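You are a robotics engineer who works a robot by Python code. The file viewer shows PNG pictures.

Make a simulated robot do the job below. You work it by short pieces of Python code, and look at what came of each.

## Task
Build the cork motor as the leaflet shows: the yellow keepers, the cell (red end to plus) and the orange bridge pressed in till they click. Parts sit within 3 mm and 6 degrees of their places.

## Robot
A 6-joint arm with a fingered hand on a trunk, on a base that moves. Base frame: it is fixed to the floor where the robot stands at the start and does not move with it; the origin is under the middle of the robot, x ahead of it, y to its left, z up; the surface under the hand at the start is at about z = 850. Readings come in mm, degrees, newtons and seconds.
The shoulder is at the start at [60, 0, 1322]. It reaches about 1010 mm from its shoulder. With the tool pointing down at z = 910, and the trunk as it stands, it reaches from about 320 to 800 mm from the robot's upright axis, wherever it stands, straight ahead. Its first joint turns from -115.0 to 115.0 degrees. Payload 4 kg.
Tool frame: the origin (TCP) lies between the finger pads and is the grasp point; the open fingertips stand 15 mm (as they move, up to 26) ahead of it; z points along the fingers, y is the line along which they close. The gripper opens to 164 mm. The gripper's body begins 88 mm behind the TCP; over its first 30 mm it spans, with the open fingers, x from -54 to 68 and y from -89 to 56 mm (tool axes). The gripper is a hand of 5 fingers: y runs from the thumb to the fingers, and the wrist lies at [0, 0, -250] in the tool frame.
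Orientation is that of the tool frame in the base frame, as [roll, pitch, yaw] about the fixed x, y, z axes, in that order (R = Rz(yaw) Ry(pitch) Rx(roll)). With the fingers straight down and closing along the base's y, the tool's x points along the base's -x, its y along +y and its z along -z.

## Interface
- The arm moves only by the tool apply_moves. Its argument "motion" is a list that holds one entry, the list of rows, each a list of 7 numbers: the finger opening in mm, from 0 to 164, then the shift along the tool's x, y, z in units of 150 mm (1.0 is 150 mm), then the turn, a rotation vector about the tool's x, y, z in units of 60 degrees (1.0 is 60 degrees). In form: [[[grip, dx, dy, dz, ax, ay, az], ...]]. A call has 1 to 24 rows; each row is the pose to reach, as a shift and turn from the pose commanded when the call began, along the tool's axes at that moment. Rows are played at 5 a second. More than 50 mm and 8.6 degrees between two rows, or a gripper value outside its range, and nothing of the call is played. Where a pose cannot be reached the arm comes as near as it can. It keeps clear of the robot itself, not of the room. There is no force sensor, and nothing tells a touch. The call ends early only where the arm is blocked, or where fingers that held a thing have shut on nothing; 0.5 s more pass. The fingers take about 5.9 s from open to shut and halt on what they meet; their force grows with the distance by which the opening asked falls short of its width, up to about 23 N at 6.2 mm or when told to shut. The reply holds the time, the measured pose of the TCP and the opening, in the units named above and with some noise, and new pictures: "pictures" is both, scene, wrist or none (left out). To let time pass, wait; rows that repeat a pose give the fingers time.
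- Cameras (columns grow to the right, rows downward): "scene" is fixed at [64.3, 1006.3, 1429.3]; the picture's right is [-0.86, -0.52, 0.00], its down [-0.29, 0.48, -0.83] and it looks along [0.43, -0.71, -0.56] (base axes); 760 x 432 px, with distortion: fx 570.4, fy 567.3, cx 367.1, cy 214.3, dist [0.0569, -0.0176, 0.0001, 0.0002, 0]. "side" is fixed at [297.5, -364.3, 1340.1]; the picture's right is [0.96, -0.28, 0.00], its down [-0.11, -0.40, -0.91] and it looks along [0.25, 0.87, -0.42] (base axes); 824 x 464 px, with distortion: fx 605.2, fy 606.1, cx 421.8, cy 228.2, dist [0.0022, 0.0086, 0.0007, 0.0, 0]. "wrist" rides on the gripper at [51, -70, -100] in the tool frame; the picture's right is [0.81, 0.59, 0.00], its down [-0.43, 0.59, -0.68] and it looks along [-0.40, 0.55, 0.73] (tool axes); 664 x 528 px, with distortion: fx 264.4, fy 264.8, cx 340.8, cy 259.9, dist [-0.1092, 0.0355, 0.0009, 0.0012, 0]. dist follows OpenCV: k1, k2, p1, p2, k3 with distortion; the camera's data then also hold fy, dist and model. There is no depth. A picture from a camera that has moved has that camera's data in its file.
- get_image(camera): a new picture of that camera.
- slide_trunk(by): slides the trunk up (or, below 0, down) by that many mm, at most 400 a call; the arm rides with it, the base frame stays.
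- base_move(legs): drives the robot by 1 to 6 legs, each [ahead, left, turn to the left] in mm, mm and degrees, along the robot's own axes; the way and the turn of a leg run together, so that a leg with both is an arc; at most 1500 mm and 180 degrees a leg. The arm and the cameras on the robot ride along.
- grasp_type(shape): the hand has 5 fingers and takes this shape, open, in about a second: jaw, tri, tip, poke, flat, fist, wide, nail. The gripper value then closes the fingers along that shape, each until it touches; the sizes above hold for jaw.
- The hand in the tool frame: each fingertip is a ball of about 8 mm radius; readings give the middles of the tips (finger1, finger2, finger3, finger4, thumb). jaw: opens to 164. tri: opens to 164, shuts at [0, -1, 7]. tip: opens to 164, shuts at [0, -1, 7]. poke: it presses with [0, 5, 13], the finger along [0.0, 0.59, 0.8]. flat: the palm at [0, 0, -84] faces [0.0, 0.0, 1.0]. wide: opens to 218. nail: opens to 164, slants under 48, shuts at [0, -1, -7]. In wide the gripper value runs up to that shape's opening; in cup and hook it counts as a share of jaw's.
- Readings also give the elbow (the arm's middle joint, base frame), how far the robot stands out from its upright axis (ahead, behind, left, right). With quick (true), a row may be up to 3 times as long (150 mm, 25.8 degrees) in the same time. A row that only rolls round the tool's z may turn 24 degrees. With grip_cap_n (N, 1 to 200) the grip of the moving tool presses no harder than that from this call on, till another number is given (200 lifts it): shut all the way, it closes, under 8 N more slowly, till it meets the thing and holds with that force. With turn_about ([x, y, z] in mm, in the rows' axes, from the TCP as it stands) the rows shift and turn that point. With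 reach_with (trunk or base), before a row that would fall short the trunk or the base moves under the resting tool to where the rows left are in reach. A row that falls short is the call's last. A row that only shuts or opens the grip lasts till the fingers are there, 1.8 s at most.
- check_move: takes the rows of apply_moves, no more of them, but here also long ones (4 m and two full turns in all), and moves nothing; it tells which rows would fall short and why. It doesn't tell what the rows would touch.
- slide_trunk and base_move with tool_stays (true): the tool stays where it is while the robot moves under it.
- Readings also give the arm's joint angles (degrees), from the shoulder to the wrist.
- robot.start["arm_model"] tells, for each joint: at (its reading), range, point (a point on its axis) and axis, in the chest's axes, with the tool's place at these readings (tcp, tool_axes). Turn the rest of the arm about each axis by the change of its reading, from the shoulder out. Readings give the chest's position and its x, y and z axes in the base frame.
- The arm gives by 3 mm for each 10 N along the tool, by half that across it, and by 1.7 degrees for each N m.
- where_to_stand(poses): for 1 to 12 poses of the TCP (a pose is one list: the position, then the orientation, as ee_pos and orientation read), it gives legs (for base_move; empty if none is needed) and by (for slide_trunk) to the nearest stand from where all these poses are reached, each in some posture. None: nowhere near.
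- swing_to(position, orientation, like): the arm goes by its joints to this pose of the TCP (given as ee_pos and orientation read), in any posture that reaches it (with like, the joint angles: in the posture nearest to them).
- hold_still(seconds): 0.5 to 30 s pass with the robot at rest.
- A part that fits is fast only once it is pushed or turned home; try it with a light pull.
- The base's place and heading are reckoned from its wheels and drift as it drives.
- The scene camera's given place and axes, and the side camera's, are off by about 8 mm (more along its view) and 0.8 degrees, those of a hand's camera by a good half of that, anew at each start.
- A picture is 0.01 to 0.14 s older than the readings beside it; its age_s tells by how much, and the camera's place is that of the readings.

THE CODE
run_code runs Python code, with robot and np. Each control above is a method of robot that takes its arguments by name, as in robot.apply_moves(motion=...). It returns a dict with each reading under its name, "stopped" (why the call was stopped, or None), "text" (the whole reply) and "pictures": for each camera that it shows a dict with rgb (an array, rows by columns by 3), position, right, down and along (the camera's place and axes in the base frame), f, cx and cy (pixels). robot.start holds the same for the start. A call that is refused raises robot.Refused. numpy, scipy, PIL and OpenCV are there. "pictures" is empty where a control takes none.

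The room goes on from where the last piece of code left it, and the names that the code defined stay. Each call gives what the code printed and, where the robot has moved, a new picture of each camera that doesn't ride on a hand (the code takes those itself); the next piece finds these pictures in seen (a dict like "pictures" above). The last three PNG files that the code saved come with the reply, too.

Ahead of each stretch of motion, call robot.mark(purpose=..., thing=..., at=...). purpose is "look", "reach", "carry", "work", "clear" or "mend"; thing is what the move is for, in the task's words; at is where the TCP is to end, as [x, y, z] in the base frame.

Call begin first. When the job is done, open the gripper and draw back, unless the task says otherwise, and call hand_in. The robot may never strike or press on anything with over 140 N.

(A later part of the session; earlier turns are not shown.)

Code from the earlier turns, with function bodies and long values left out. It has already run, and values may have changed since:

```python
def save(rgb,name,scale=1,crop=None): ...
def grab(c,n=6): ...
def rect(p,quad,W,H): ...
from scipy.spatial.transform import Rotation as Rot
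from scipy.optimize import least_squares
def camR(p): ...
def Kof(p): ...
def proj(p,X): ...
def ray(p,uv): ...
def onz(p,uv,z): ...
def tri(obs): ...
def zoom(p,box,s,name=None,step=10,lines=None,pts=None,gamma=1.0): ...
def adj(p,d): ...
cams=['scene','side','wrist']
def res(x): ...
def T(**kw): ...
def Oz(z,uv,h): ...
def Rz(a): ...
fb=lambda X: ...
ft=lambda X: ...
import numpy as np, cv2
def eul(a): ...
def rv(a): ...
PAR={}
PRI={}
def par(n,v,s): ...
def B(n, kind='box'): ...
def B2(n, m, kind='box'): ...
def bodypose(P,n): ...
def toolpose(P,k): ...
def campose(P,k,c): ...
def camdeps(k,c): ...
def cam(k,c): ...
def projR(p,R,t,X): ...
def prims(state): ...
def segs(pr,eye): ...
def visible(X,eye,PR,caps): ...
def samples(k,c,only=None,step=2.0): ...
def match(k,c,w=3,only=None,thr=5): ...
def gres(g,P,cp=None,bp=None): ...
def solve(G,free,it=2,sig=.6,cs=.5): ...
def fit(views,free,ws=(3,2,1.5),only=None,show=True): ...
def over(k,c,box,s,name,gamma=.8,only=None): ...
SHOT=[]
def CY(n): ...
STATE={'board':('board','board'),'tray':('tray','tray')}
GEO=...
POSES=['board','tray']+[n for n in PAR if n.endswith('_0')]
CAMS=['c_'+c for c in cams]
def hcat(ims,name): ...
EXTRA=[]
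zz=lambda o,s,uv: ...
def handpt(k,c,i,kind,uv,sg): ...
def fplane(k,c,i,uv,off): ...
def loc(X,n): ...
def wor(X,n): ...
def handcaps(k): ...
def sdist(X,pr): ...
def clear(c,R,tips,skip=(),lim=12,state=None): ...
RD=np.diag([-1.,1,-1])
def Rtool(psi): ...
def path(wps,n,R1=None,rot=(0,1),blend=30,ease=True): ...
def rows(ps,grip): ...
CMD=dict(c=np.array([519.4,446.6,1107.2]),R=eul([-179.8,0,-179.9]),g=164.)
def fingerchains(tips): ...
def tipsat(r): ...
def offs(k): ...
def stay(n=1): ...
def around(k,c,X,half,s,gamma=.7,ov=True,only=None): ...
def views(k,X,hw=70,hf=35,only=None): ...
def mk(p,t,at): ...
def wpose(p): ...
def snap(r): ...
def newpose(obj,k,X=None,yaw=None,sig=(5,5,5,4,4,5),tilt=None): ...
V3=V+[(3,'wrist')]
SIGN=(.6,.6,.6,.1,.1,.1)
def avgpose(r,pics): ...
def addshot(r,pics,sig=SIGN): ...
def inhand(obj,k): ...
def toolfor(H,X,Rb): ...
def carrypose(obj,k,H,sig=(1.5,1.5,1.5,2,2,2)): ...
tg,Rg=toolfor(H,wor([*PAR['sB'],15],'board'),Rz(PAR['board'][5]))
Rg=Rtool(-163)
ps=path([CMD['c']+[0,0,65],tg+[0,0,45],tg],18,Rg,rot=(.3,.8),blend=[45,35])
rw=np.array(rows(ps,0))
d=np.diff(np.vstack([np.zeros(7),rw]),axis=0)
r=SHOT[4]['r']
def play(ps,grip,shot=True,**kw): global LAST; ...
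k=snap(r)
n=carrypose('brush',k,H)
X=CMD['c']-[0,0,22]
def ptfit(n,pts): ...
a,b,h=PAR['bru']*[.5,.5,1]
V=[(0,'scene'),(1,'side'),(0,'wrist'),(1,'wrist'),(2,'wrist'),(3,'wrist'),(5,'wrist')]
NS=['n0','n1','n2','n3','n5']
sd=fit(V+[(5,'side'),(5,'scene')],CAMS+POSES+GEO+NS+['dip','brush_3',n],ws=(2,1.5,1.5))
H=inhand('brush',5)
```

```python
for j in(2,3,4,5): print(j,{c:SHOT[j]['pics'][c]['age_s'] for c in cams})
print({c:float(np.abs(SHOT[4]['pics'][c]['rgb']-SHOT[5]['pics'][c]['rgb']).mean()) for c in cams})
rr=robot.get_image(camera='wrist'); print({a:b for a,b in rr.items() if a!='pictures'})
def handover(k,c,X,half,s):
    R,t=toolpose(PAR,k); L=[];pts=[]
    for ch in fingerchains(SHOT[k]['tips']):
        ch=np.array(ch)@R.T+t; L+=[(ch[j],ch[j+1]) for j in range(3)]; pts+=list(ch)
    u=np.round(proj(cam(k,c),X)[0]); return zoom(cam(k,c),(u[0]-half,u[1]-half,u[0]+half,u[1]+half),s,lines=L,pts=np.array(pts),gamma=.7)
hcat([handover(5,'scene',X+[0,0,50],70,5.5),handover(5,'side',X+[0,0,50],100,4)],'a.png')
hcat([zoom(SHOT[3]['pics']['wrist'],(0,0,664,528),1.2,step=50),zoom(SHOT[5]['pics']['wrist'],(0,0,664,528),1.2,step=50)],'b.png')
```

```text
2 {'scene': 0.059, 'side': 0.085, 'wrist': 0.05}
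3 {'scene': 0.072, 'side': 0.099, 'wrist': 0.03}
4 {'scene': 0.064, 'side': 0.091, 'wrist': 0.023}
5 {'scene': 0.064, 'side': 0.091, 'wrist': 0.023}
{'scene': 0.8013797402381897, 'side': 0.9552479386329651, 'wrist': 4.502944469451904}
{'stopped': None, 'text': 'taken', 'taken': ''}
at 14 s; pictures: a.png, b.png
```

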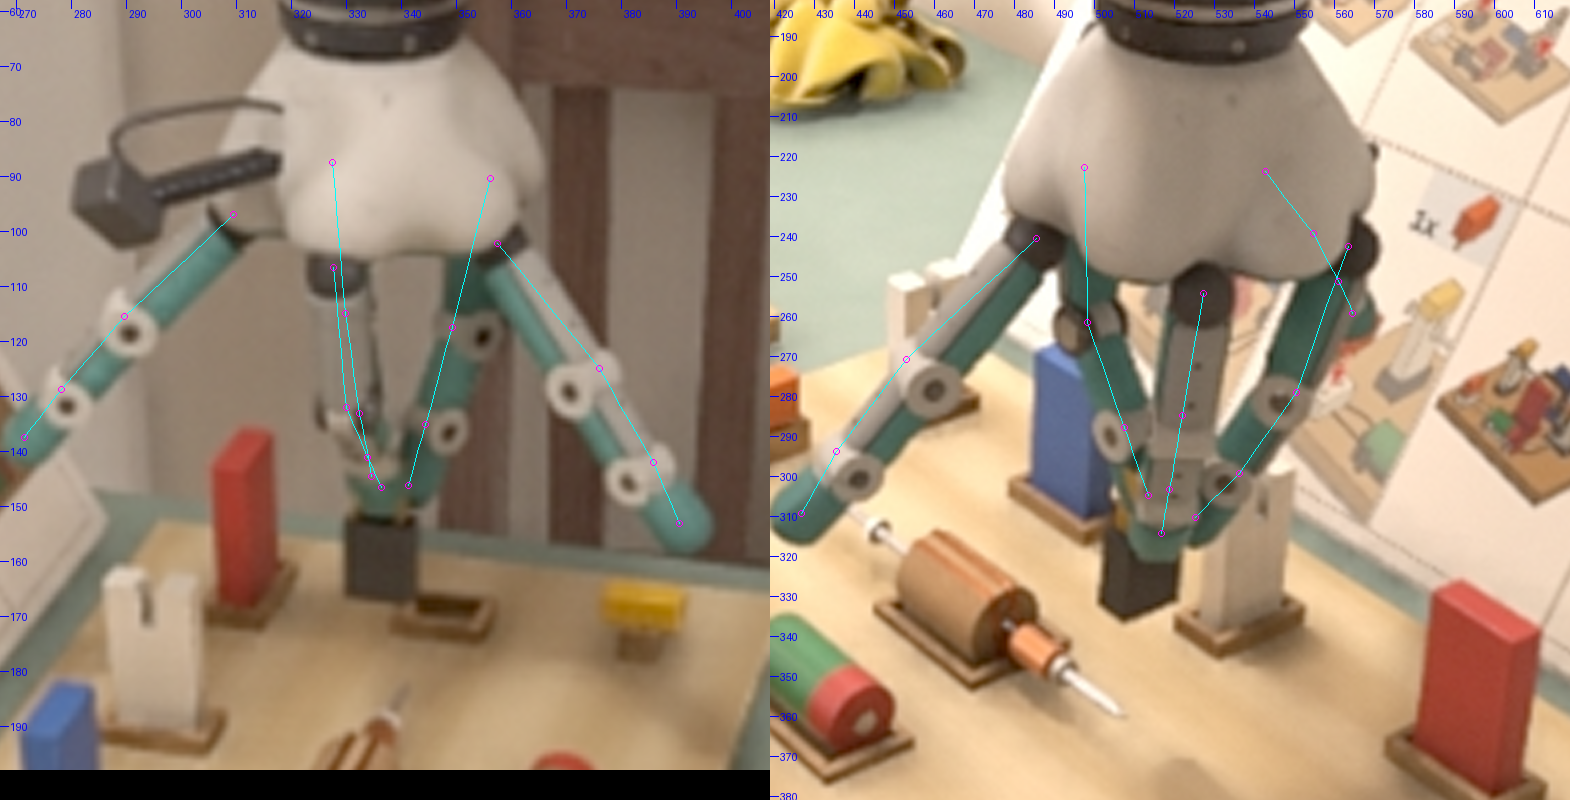

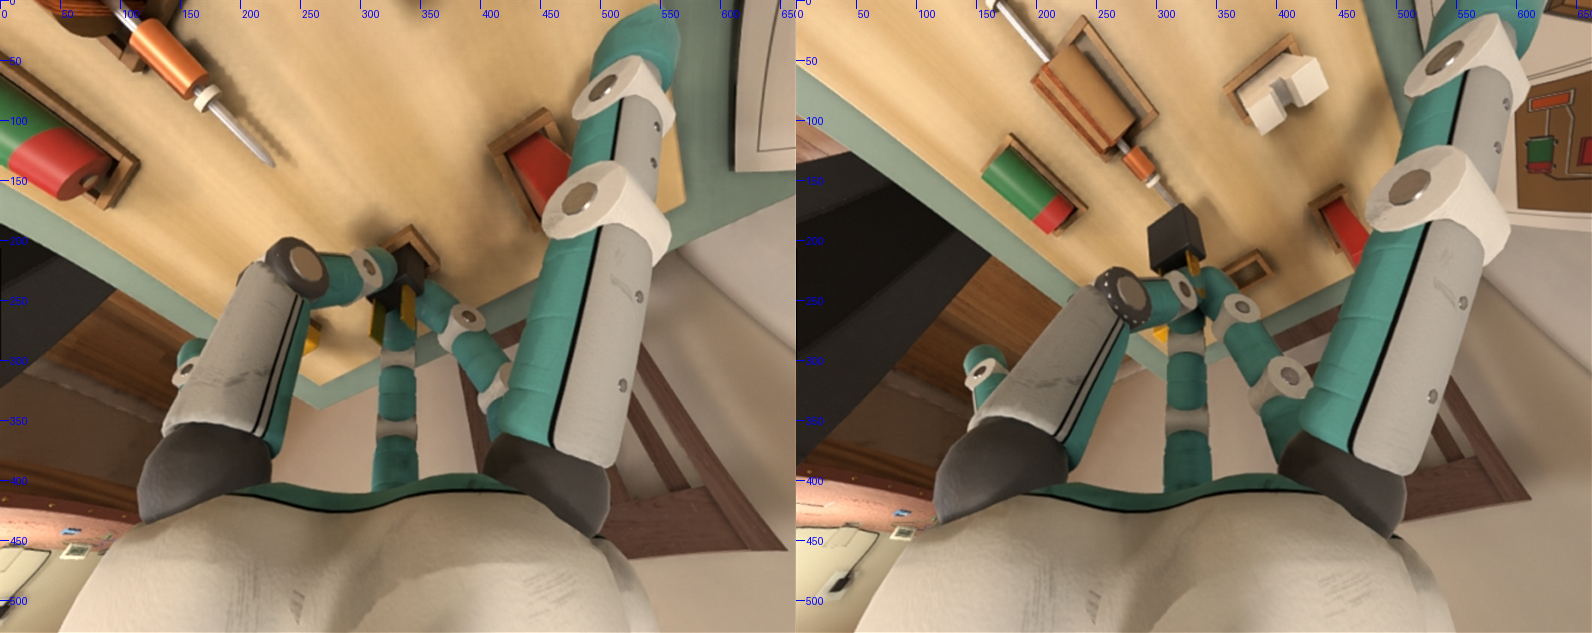

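```python
mk('mend','brush block (slipped in the fingers)',CMD['c'])
r=robot.hold_still(seconds=0.7); print(r['text'])
k=snap(r); n=carrypose('brush',k,H)
views(k,X,60,25)
```

```text
t: 14.4
ee_pos: [597.2, 211.4, 956.5]
orientation: [179.9, 0.2, 16.0]
opening: 0.0
shape: tri
fingertips: [[97.9, -31.3, 0.9], [6.7, 3.9, 9.9], [-7.2, 4.1, 9.9], [-96.6, -31.1, 1.4], [0.8, -1.5, 4.0]]
joint angles: [2.5, 45.7, 0.0, 104.7, -0.1, 29.6, 71.5]
elbow: [360.3, 221.9, 1539.4]
trunk travel left (down, up): [-850.0, 140.0]
robot x, y, heading: [21.7, 235.6, 0.1]
stands out: [672.0, 316.0, 308.0, 308.0]
chest position: [24.2, 234.6, 1321.9]
chest axes: [[1.0, 0.001, -0.0018], [-0.001, 1.0, -0.0008], [0.0018, 0.0008, 1.0]]
shot 6 rest [596.72 211.49 956.44] off [ 1.52 -1.91 -0.66] [0.17 0.03 0.04]
at 14 s; pictures: scene, side, a.png, b.png
```

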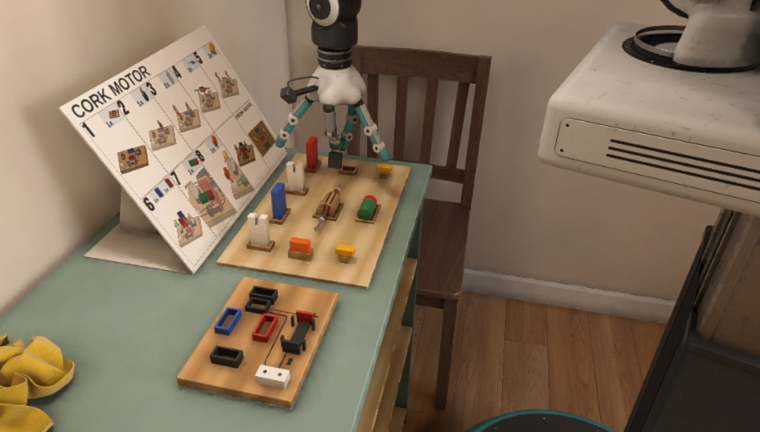

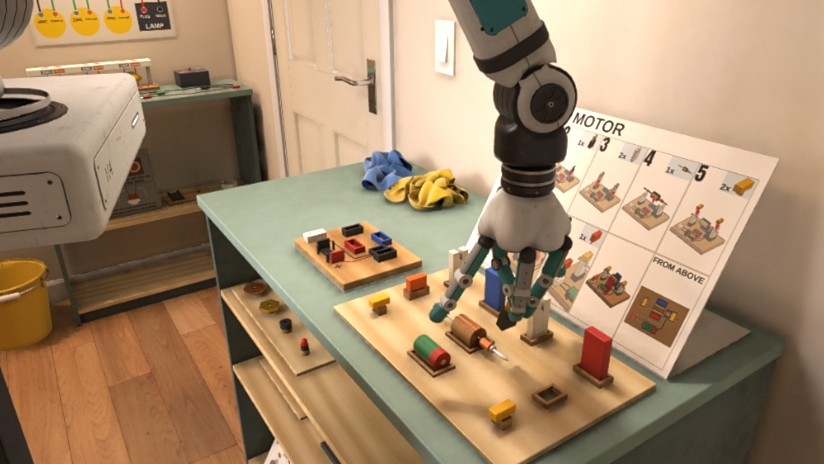

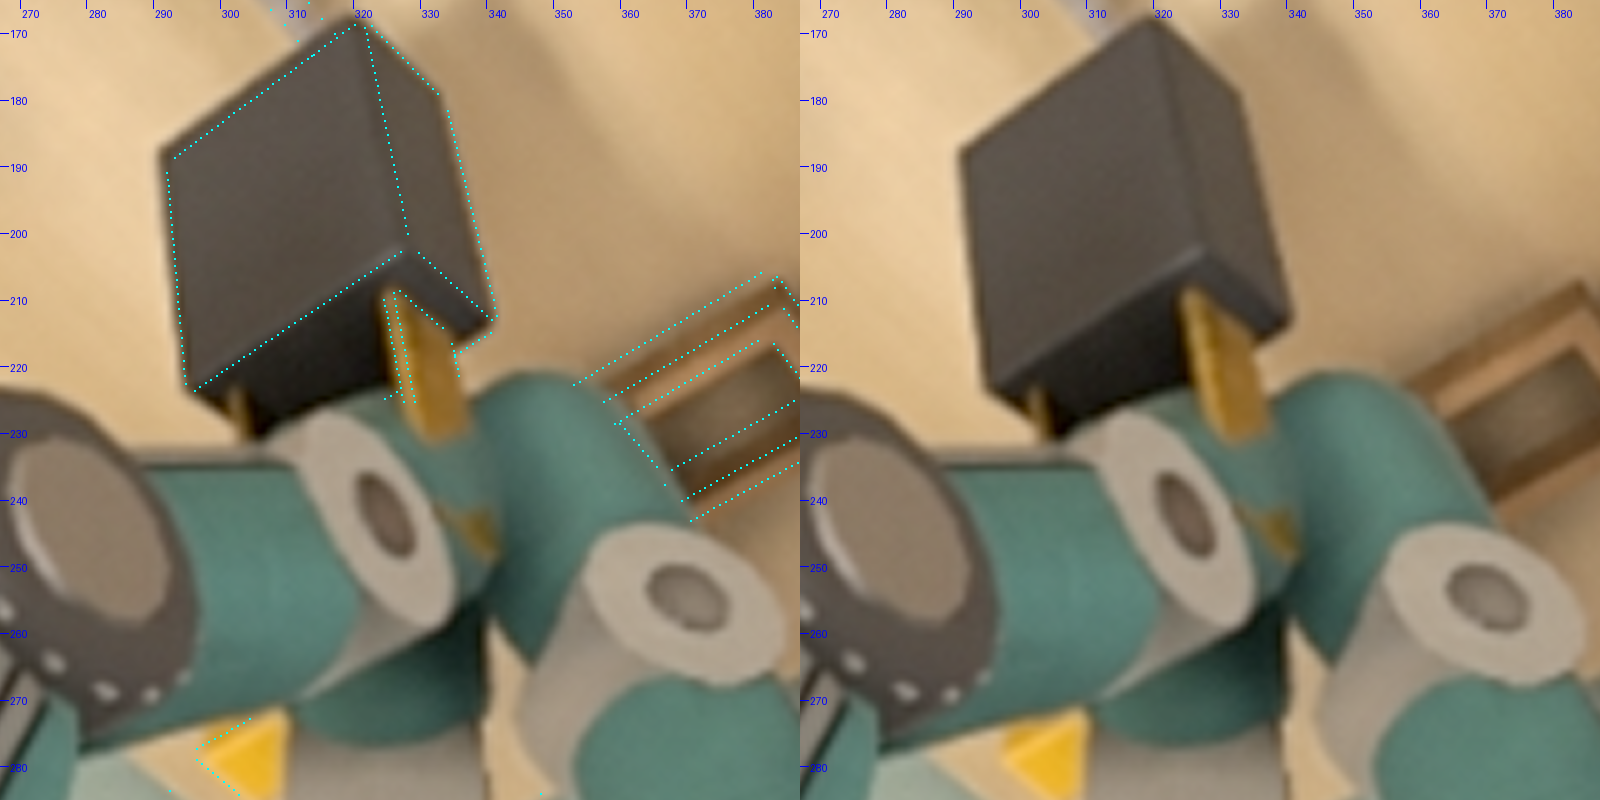

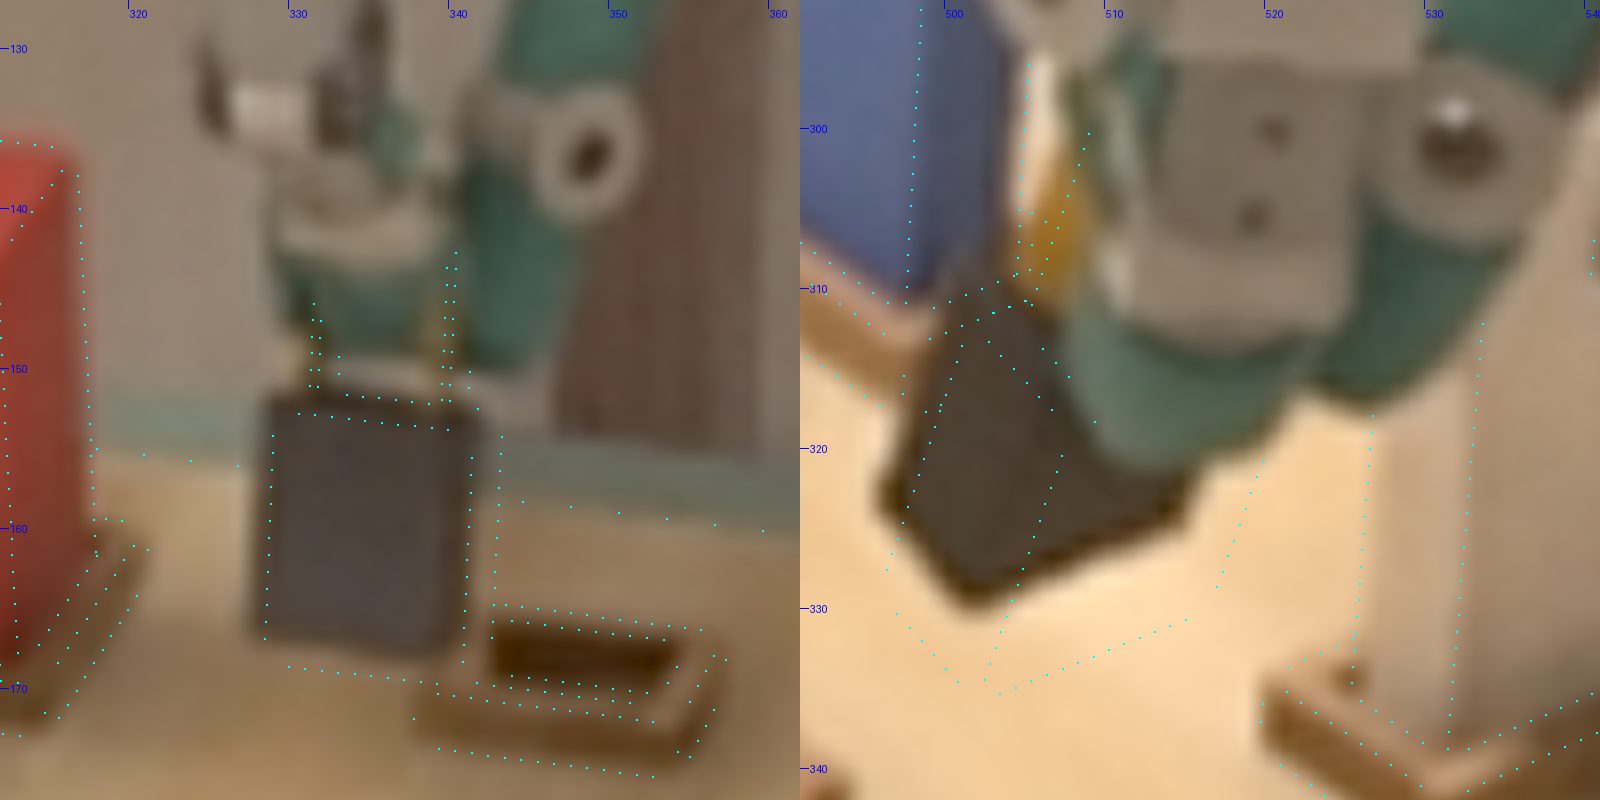

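```python
print([SHOT[j]['tips'][0] for j in(2,3,5,6)])
fit([(6,'wrist')],['n6'],ws=(3,2),only=['tray','p1','cell','rotor','red'])
o6=np.round(proj(cam(6,'wrist'),X)[0])-60
s6=800/120
ptfit(n,[(6,'wrist',l,zz((267,165),s6,(u-800,v))) for l,(u,v) in[((a,b,0),(1152,10)),((-a,b,0),(956,152)),((a,-b,0),(1242,96)),((a,b,h),(1203,247)),((-a,b,h),(983,393)),((a,-b,h),(1296,322))]]+[(6,'side',l,zz((491,292),16,(u-800,v))) for l,(u,v) in[((-a,b,0),(872,503)),((-a,-b,0),(968,618)),((a,-b,0),(1188,528))]])
sd=fit([(6,c) for c in cams],['n6',n],ws=(2,1.5,1.5))
print(PAR[n],sd[n],PAR['n6'])
H=inhand('brush',6); print(H[1],Rot.from_matrix(H[0]@np.diag([1,-1,-1])).as_rotvec(degrees=True))
print('tips in brush frame',(np.array(SHOT[6]['tips'])[[1,2,4]]-H[1])@H[0])
views(6,X,60,25)
tg,Rg=toolfor(H,wor([26,-39,17],'board'),Rz(PAR['board'][5])); print(tg,Rot.from_matrix(Rg@RD).as_euler('xyz',degrees=True))
ps=path([tg+[0,0,32],tg],22,Rg,rot=(.2,.85),blend=[30])
print([clear(x,R,SHOT[6]['tips'],['brush'],12) for x,R in ps],clear(tg-[0,0,17],Rg,SHOT[6]['tips'],['brush'],20))
print([round((x+R@H[1])[2]) for x,R in ps])
print(robot.check_move(motion=[rows(ps,0)])['text'])
```

```text
[[111.1, -36.1, -8.8], [102.0, -32.1, -1.7], [113.1, -36.8, -11.1], [97.9, -31.3, 0.9]]
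(6, 'wrist', 862, 0.41) 
[ 0.8 -0.7 -0.4  0.7 -0.3 -0.8  0.6 -0.7 -1.4  0.9  0.3  0.5  0.1  0.7 -0.1  0.1  0.6  0.3]
(6, 'scene', 1359, 0.17) (6, 'side', 1333, 0.2) (6, 'wrist', 1073, 0.26) 
[590.02 232.37 912.47  16.13   6.24  16.31] [0.14 0.15 0.29 0.39 0.28 0.7 ] [-0.44  1.34 -0.11 -0.01  0.17  0.01]
[ -0.35 -20.49  43.87] [17.21 -1.16 -0.31]
tips in brush frame [[  6.2  -13.27  39.81]
 [ -7.7  -13.42  39.58]
 [  0.23  -6.35  43.72]]
[503.4  559.07 931.72] [  17.21    1.18 -163.33]
[[], [], [], [], [], [], [], [], [], [], [], [], [], [], [], [], [], [], [], [], [], []] [((3, 'board', 9), 10.5), ((3, 'board', 8), 12.8), ((2, 'board', 2), 18.0), ((1, 'board', 2), 18.2)]
[913, 913, 914, 914, 914, 914, 914, 914, 914, 914, 914, 914, 915, 915, 915, 915, 915, 912, 902, 893, 886, 884]
every row is in reach
fingertips at the last pose, as now bent (base frame): [[588.0, 615.0, 923.0], [512.0, 553.0, 923.0], [498.0, 549.0, 923.0], [402.0, 557.0, 918.0], [503.0, 558.0, 927.0]]
at 14 s; pictures: scene, side, a.png, b.png
```

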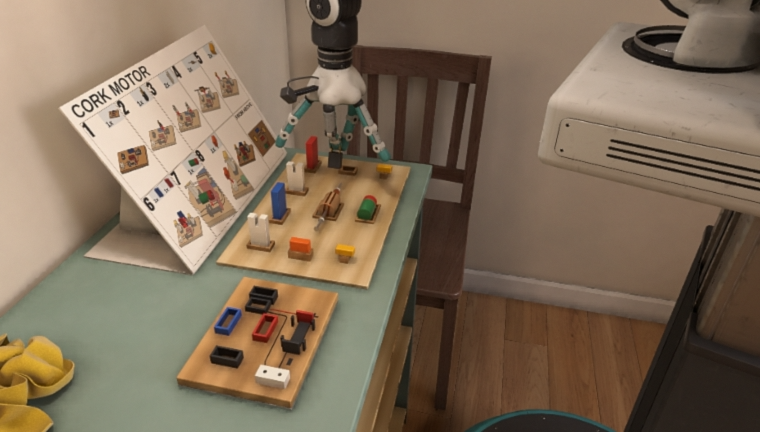

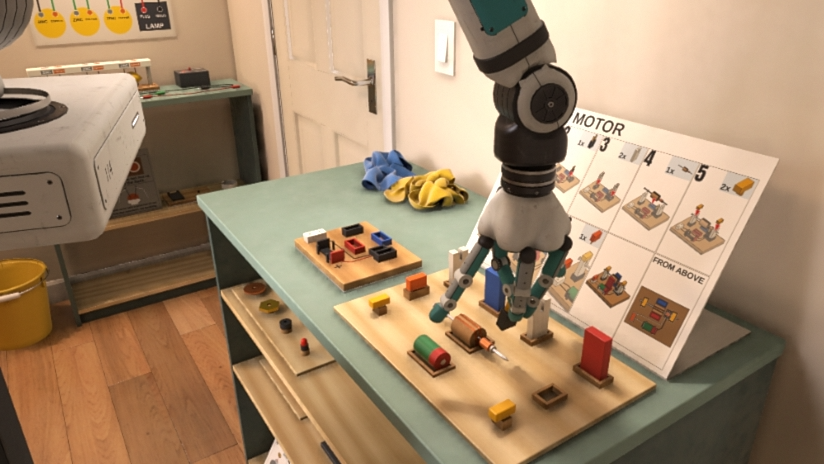

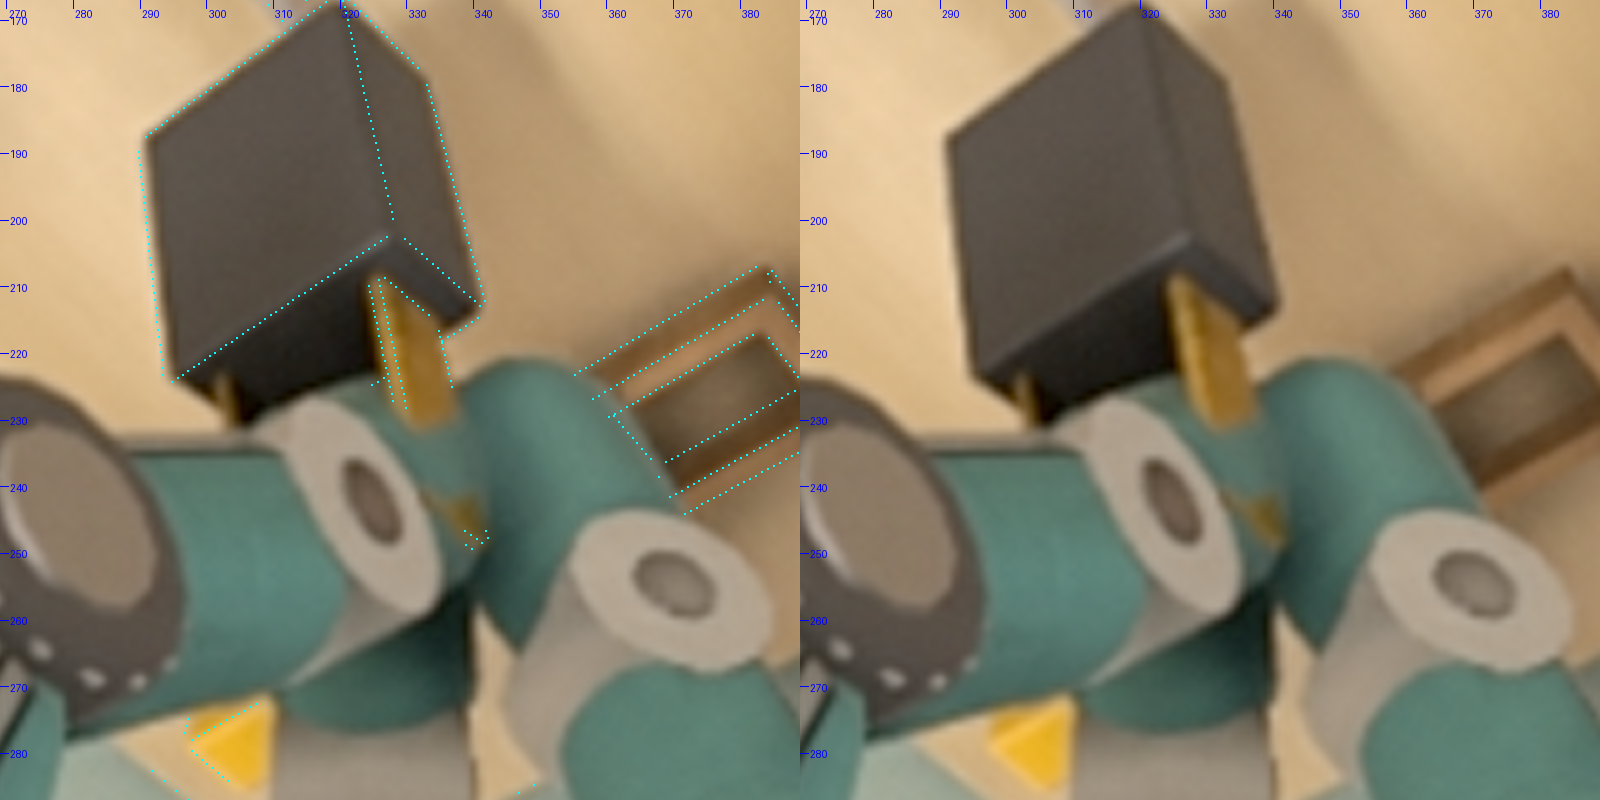

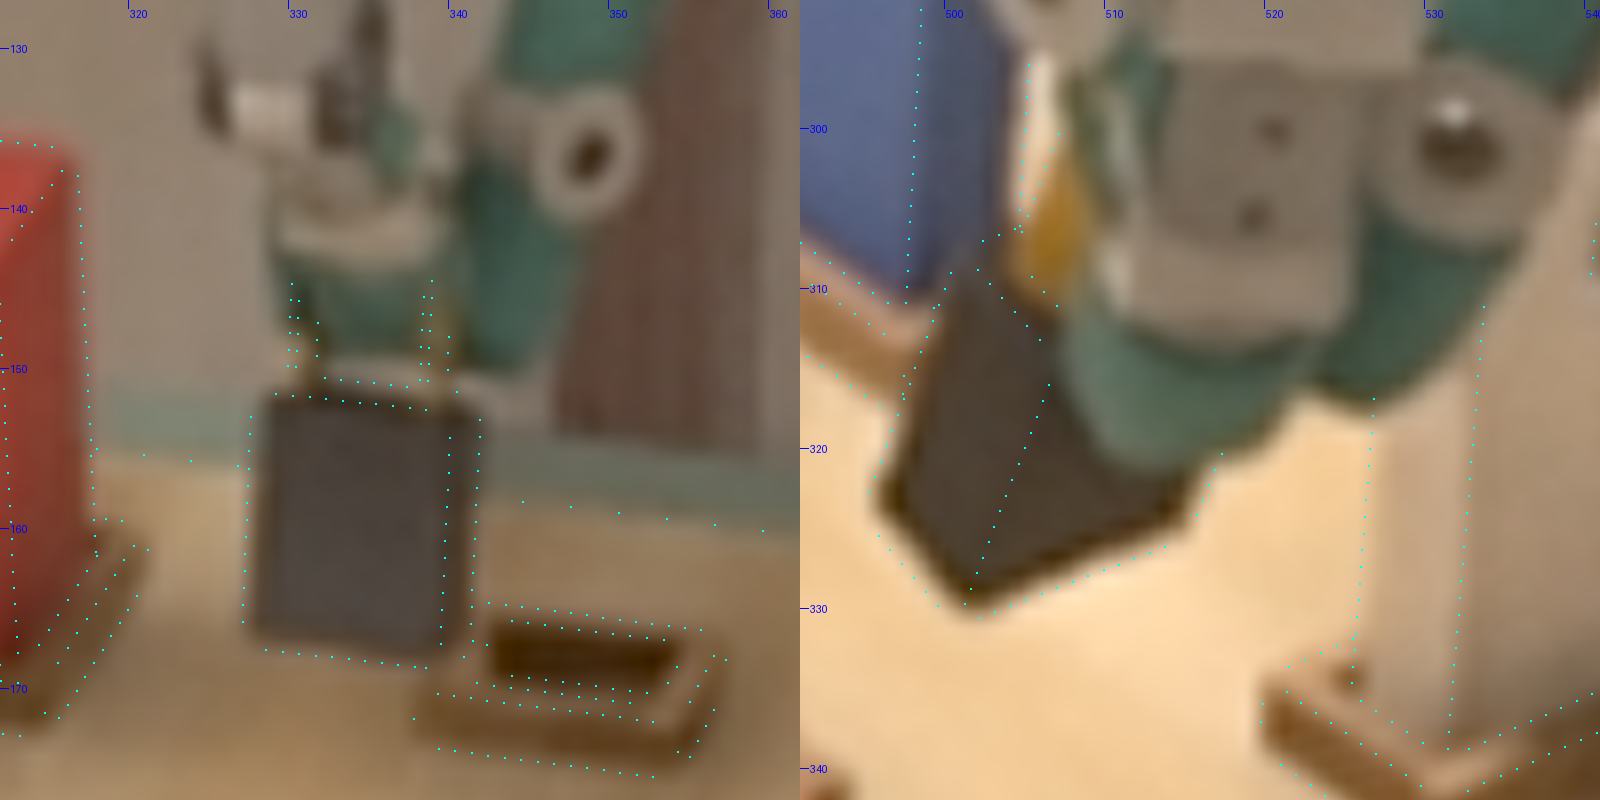

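```python
mk('carry','brush block',tg-[0,0,17])
k=play(ps,0)
n=carrypose('brush',k,H)
X=wor([26,-39,25],'board')
views(k,X,70,30)
over(k,'wrist',(0,0,664,400),2.4,'c.png')
```

```text
t 19.4 stopped None pos [502.8, 558.4, 929.8] meas-cmd [-0.6  -0.67 -1.92] [ 0.27  0.17 -0.06] open 0.0 tips [[7.2, 4.5, 10.1], [-6.3, 5.0, 10.0], [0.2, -4.5, 4.3]]
shot 7 rest [503.06 559.52 930.24] off [-0.34  0.45 -1.48] [ 0.03  0.09 -0.08]
at 20 s; pictures: scene, side, a.png, b.png, c.png
```

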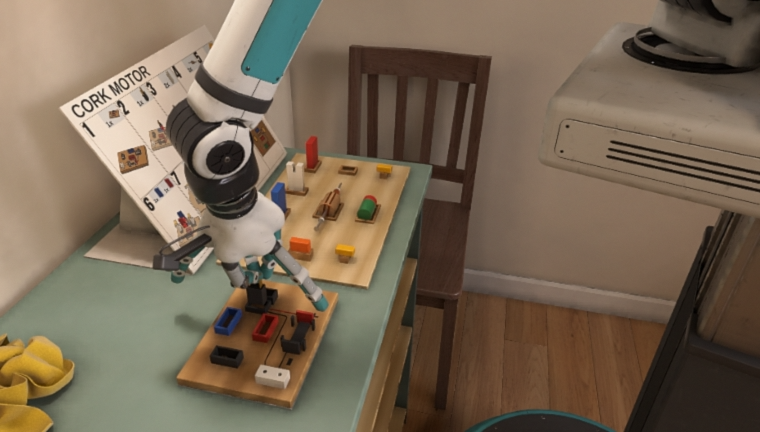

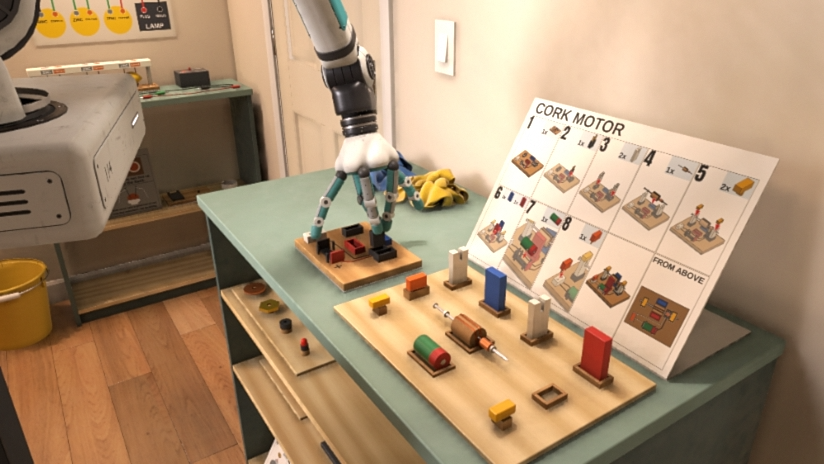

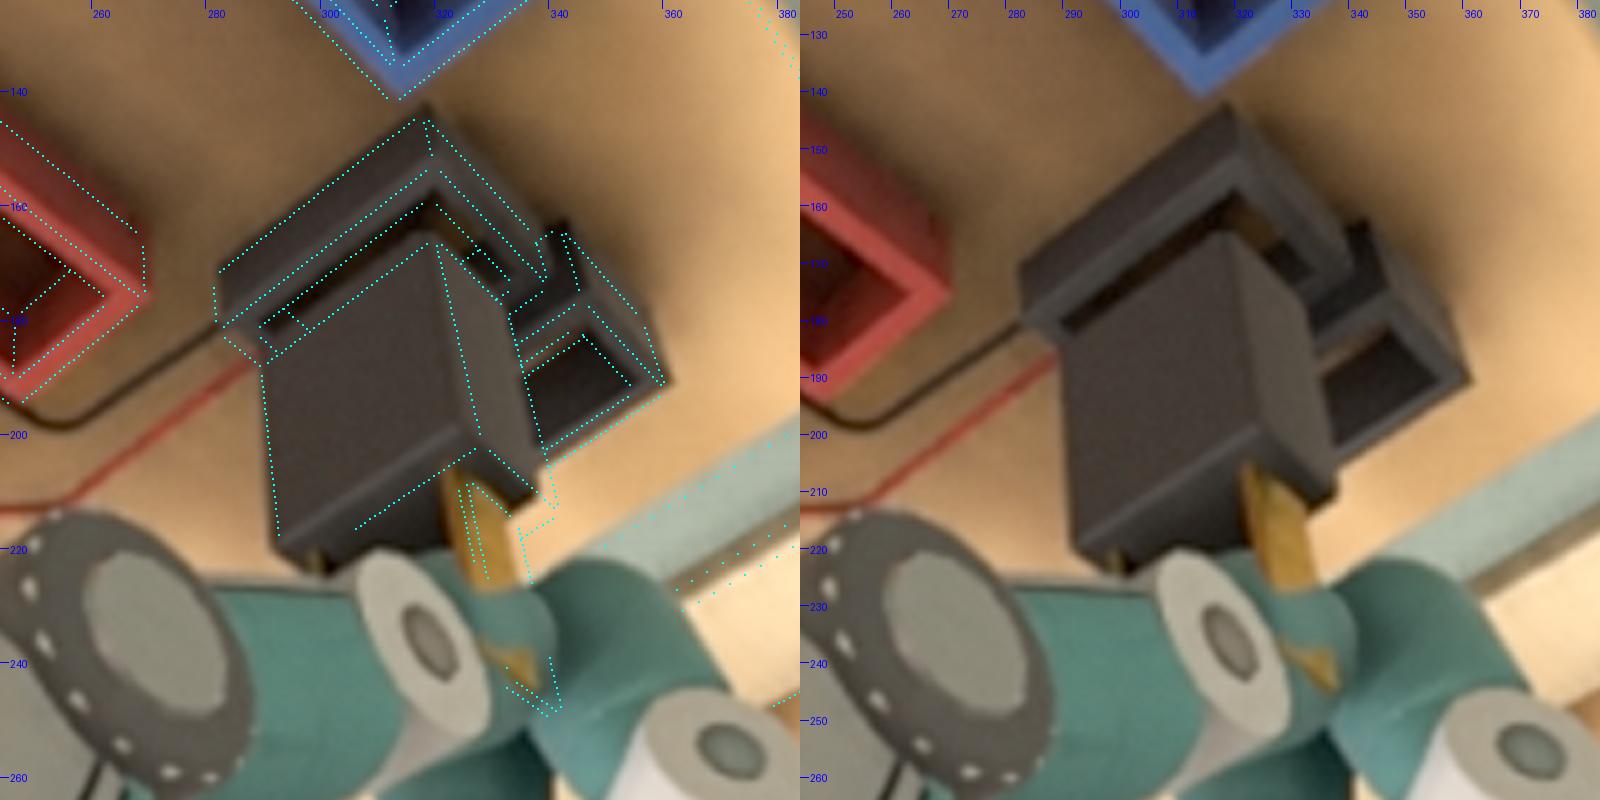

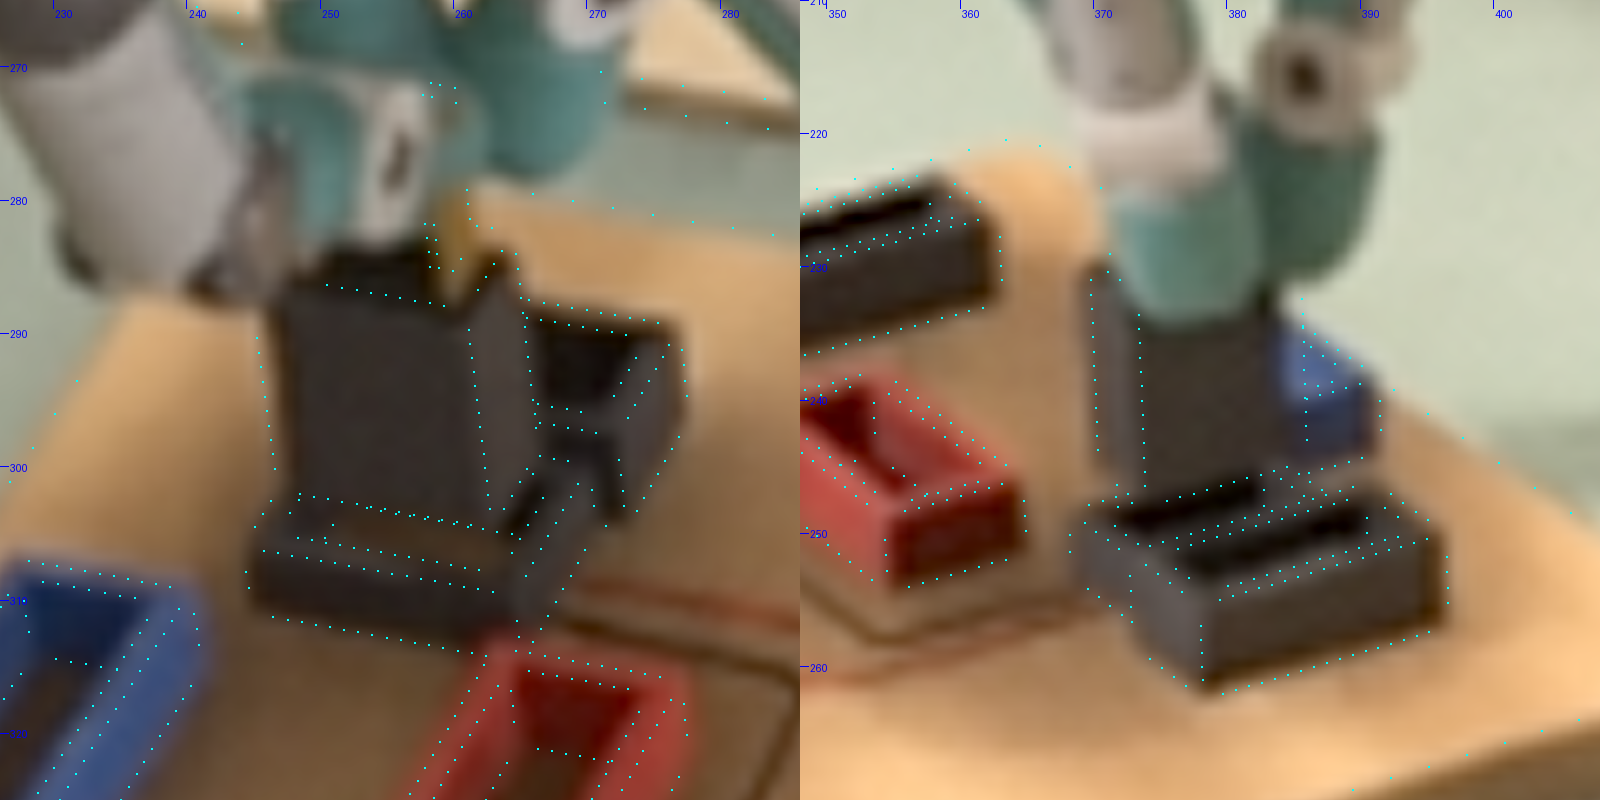

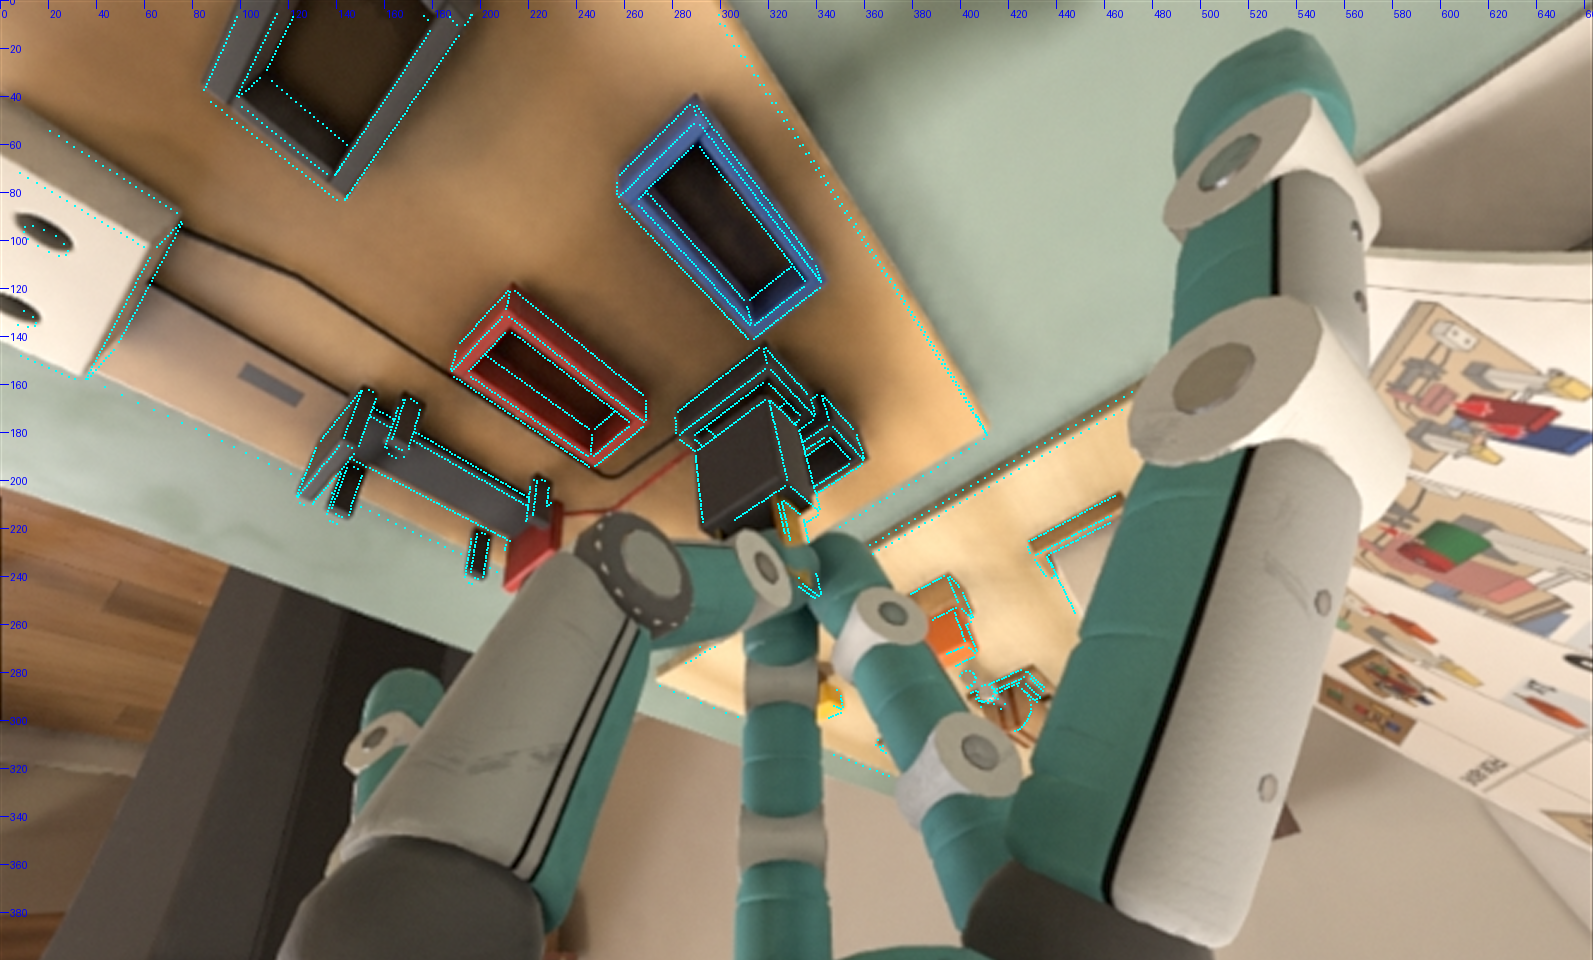

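```python
src=open('lib.py').read()
src=src.replace("wt=np.clip(g1/25,0,1)","wt=np.clip(g1/(8+.1*prof[r,i+2,0]),0,1)").replace("only=None,thr=5","only=None,thr=3")
open('lib.py','w').write(src)
import re
def redef(name,file='lib.py'):
    s=open(file).read(); m=re.search(r'^def %s\(.*?(?=^\S)'%name,s+'\nx',re.S|re.M); exec(m.group(0),globals())
redef('match')
par('sB',[26,-38.4],1.5);par('sbr',[31,19.2,9.5,3],[1,1,1,.3]); par('zr',[44,55.5,5,4],[1,1,1,.5]); par('hrot',[-8,10],1); par('zc',[36.5,61,5,4],[1,1,1,.5]); par('hcell',[-78.3,0],1)
fit([(7,'wrist')],['n7'],ws=(4,3,2),only=['board','tray'])
fit([(7,c) for c in cams],[n],ws=(5,4,3,2),only=['brush'])
V=[(0,'scene'),(1,'side'),(0,'wrist'),(1,'wrist'),(2,'wrist'),(3,'wrist'),(6,'wrist'),(7,'wrist')]; NS=['n0','n1','n2','n3','n6','n7']
sd=fit(V+[(7,'side'),(7,'scene')],CAMS+POSES+GEO+NS+['dip','brush_3','brush_6',n],ws=(3,2,2,1.5,1.5))
for m in CAMS+['board','tray',n]+NS+['bru','bsz','sL','sR','spost','sB','sbr','sred','sblue','smag','white','holes','cwall','cpin','cfloor']: print(m,PAR[m],sd[m])
def rel(obj,k):
    n=SHOT[k]['state'][obj][1]; R,t=bodypose(PAR,n); Rb,tb=bodypose(PAR,SHOT[k]['state']['board'][1])
    return np.r_[Rb.T@(t-tb),Rot.from_matrix(Rb.T@R).as_rotvec(degrees=True)]
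print(rel('brush',7))
views(7,X,55,25)
over(7,'wrist',(0,0,420,280),3.8,'c.png')
```

```text
(7, 'wrist', 1237, 0.45) 
(7, 'scene', 30, 0.32) (7, 'side', 22, 0.19) (7, 'wrist', 118, 0.22) 
(0, 'scene', 1385, 0.18) (1, 'side', 1498, 0.21) (0, 'wrist', 989, 0.21) (1, 'wrist', 990, 0.2) (2, 'wrist', 838, 0.19) (3, 'wrist', 805, 0.18) (6, 'wrist', 1185, 0.18) (7, 'wrist', 1485, 0.16) (7, 'side', 1447, 0.21) (7, 'scene', 1146, 0.19) 
c_scene [-5.68 -3.02 -0.98 -0.07  0.84 -0.2 ] [1.23 0.76 1.24 0.04 0.07 0.06]
c_side [ 3.71 -3.98  6.23  0.15  0.63  0.61] [1.1  0.68 1.04 0.04 0.07 0.04]
c_wrist [ 5.84 -0.1  -6.47 -0.14  0.05 -0.3 ] [0.28 0.34 0.33 0.05 0.07 0.07]
board [466.69 595.8  866.74   0.01  -0.    16.7 ] [0.48 0.46 0.42 0.03 0.03 0.09]
tray [576.26 284.82 856.07  -0.01  -0.04  17.14] [0.32 0.32 0.4  0.02 0.03 0.08]
brush_7 [501.47 567.06 881.92  -0.16  -1.5   16.78] [0.45 0.48 0.48 0.5  0.26 0.53]
n0 [ 1.11 -0.99 -0.23  0.02  0.06 -0.03] [0.48 0.54 0.31 0.05 0.05 0.06]
n1 [ 0.02 -0.09  0.75  0.01  0.05 -0.06] [0.41 0.44 0.3  0.06 0.06 0.05]
n2 [ 0.17 -0.29 -0.47  0.01  0.08 -0.02] [0.33 0.33 0.26 0.06 0.06 0.05]
n3 [ 0.15 -0.31 -0.49 -0.03 -0.03  0.06] [0.33 0.33 0.27 0.06 0.06 0.05]
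n6 [-0.18  1.11 -0.44  0.02  0.15  0.03] [0.3  0.31 0.26 0.06 0.06 0.05]
n7 [-0.31 -0.54  0.66 -0.05  0.   -0.03] [0.45 0.42 0.29 0.06 0.07 0.05]
bru [23.56 12.4  29.88] [0.12 0.13 0.27]
bsz [149.28 200.73  13.19] [0.23 0.33 0.2 ]
sL [25.83 59.83] [0.15 0.14]
sR [ 25.8  -60.18] [0.14 0.17]
spost [36.44 18.52 13.39  2.71] [0.19 0.07 0.14 0.04]
sB [ 25.84 -39.53] [0.13 0.18]
sbr [30.65 20.89  9.07  3.14] [0.2  0.22 0.17 0.11]
sred [-1.35 -0.3 ] [0.09 0.13]
sblue [52.84 -0.38] [0.11 0.13]
smag [20.91 40.75 11.64  3.07] [0.06 0.1  0.1  0.04]
white [-42.33  75.96  37.88  18.17  13.73] [0.15 0.16 0.18 0.18 0.11]
holes [-42.33  75.81   9.52   2.49] [0.16 0.16 0.09 0.05]
cwall [-48.38  -0.22  27.58  23.2    3.65  20.47] [0.12 0.14 0.11 0.28 0.1  0.18]
cpin [-48.41  -0.2   14.95  18.96   2.53   5.72  16.96] [0.14 0.15 0.09 0.08 0.18 0.14 0.19]
cfloor [15.8  3.5] [0.13 0.12]
[ 25.05 -37.53  15.18  -0.58  -1.38   0.08]
at 20 s; pictures: a.png, b.png, c.png
```

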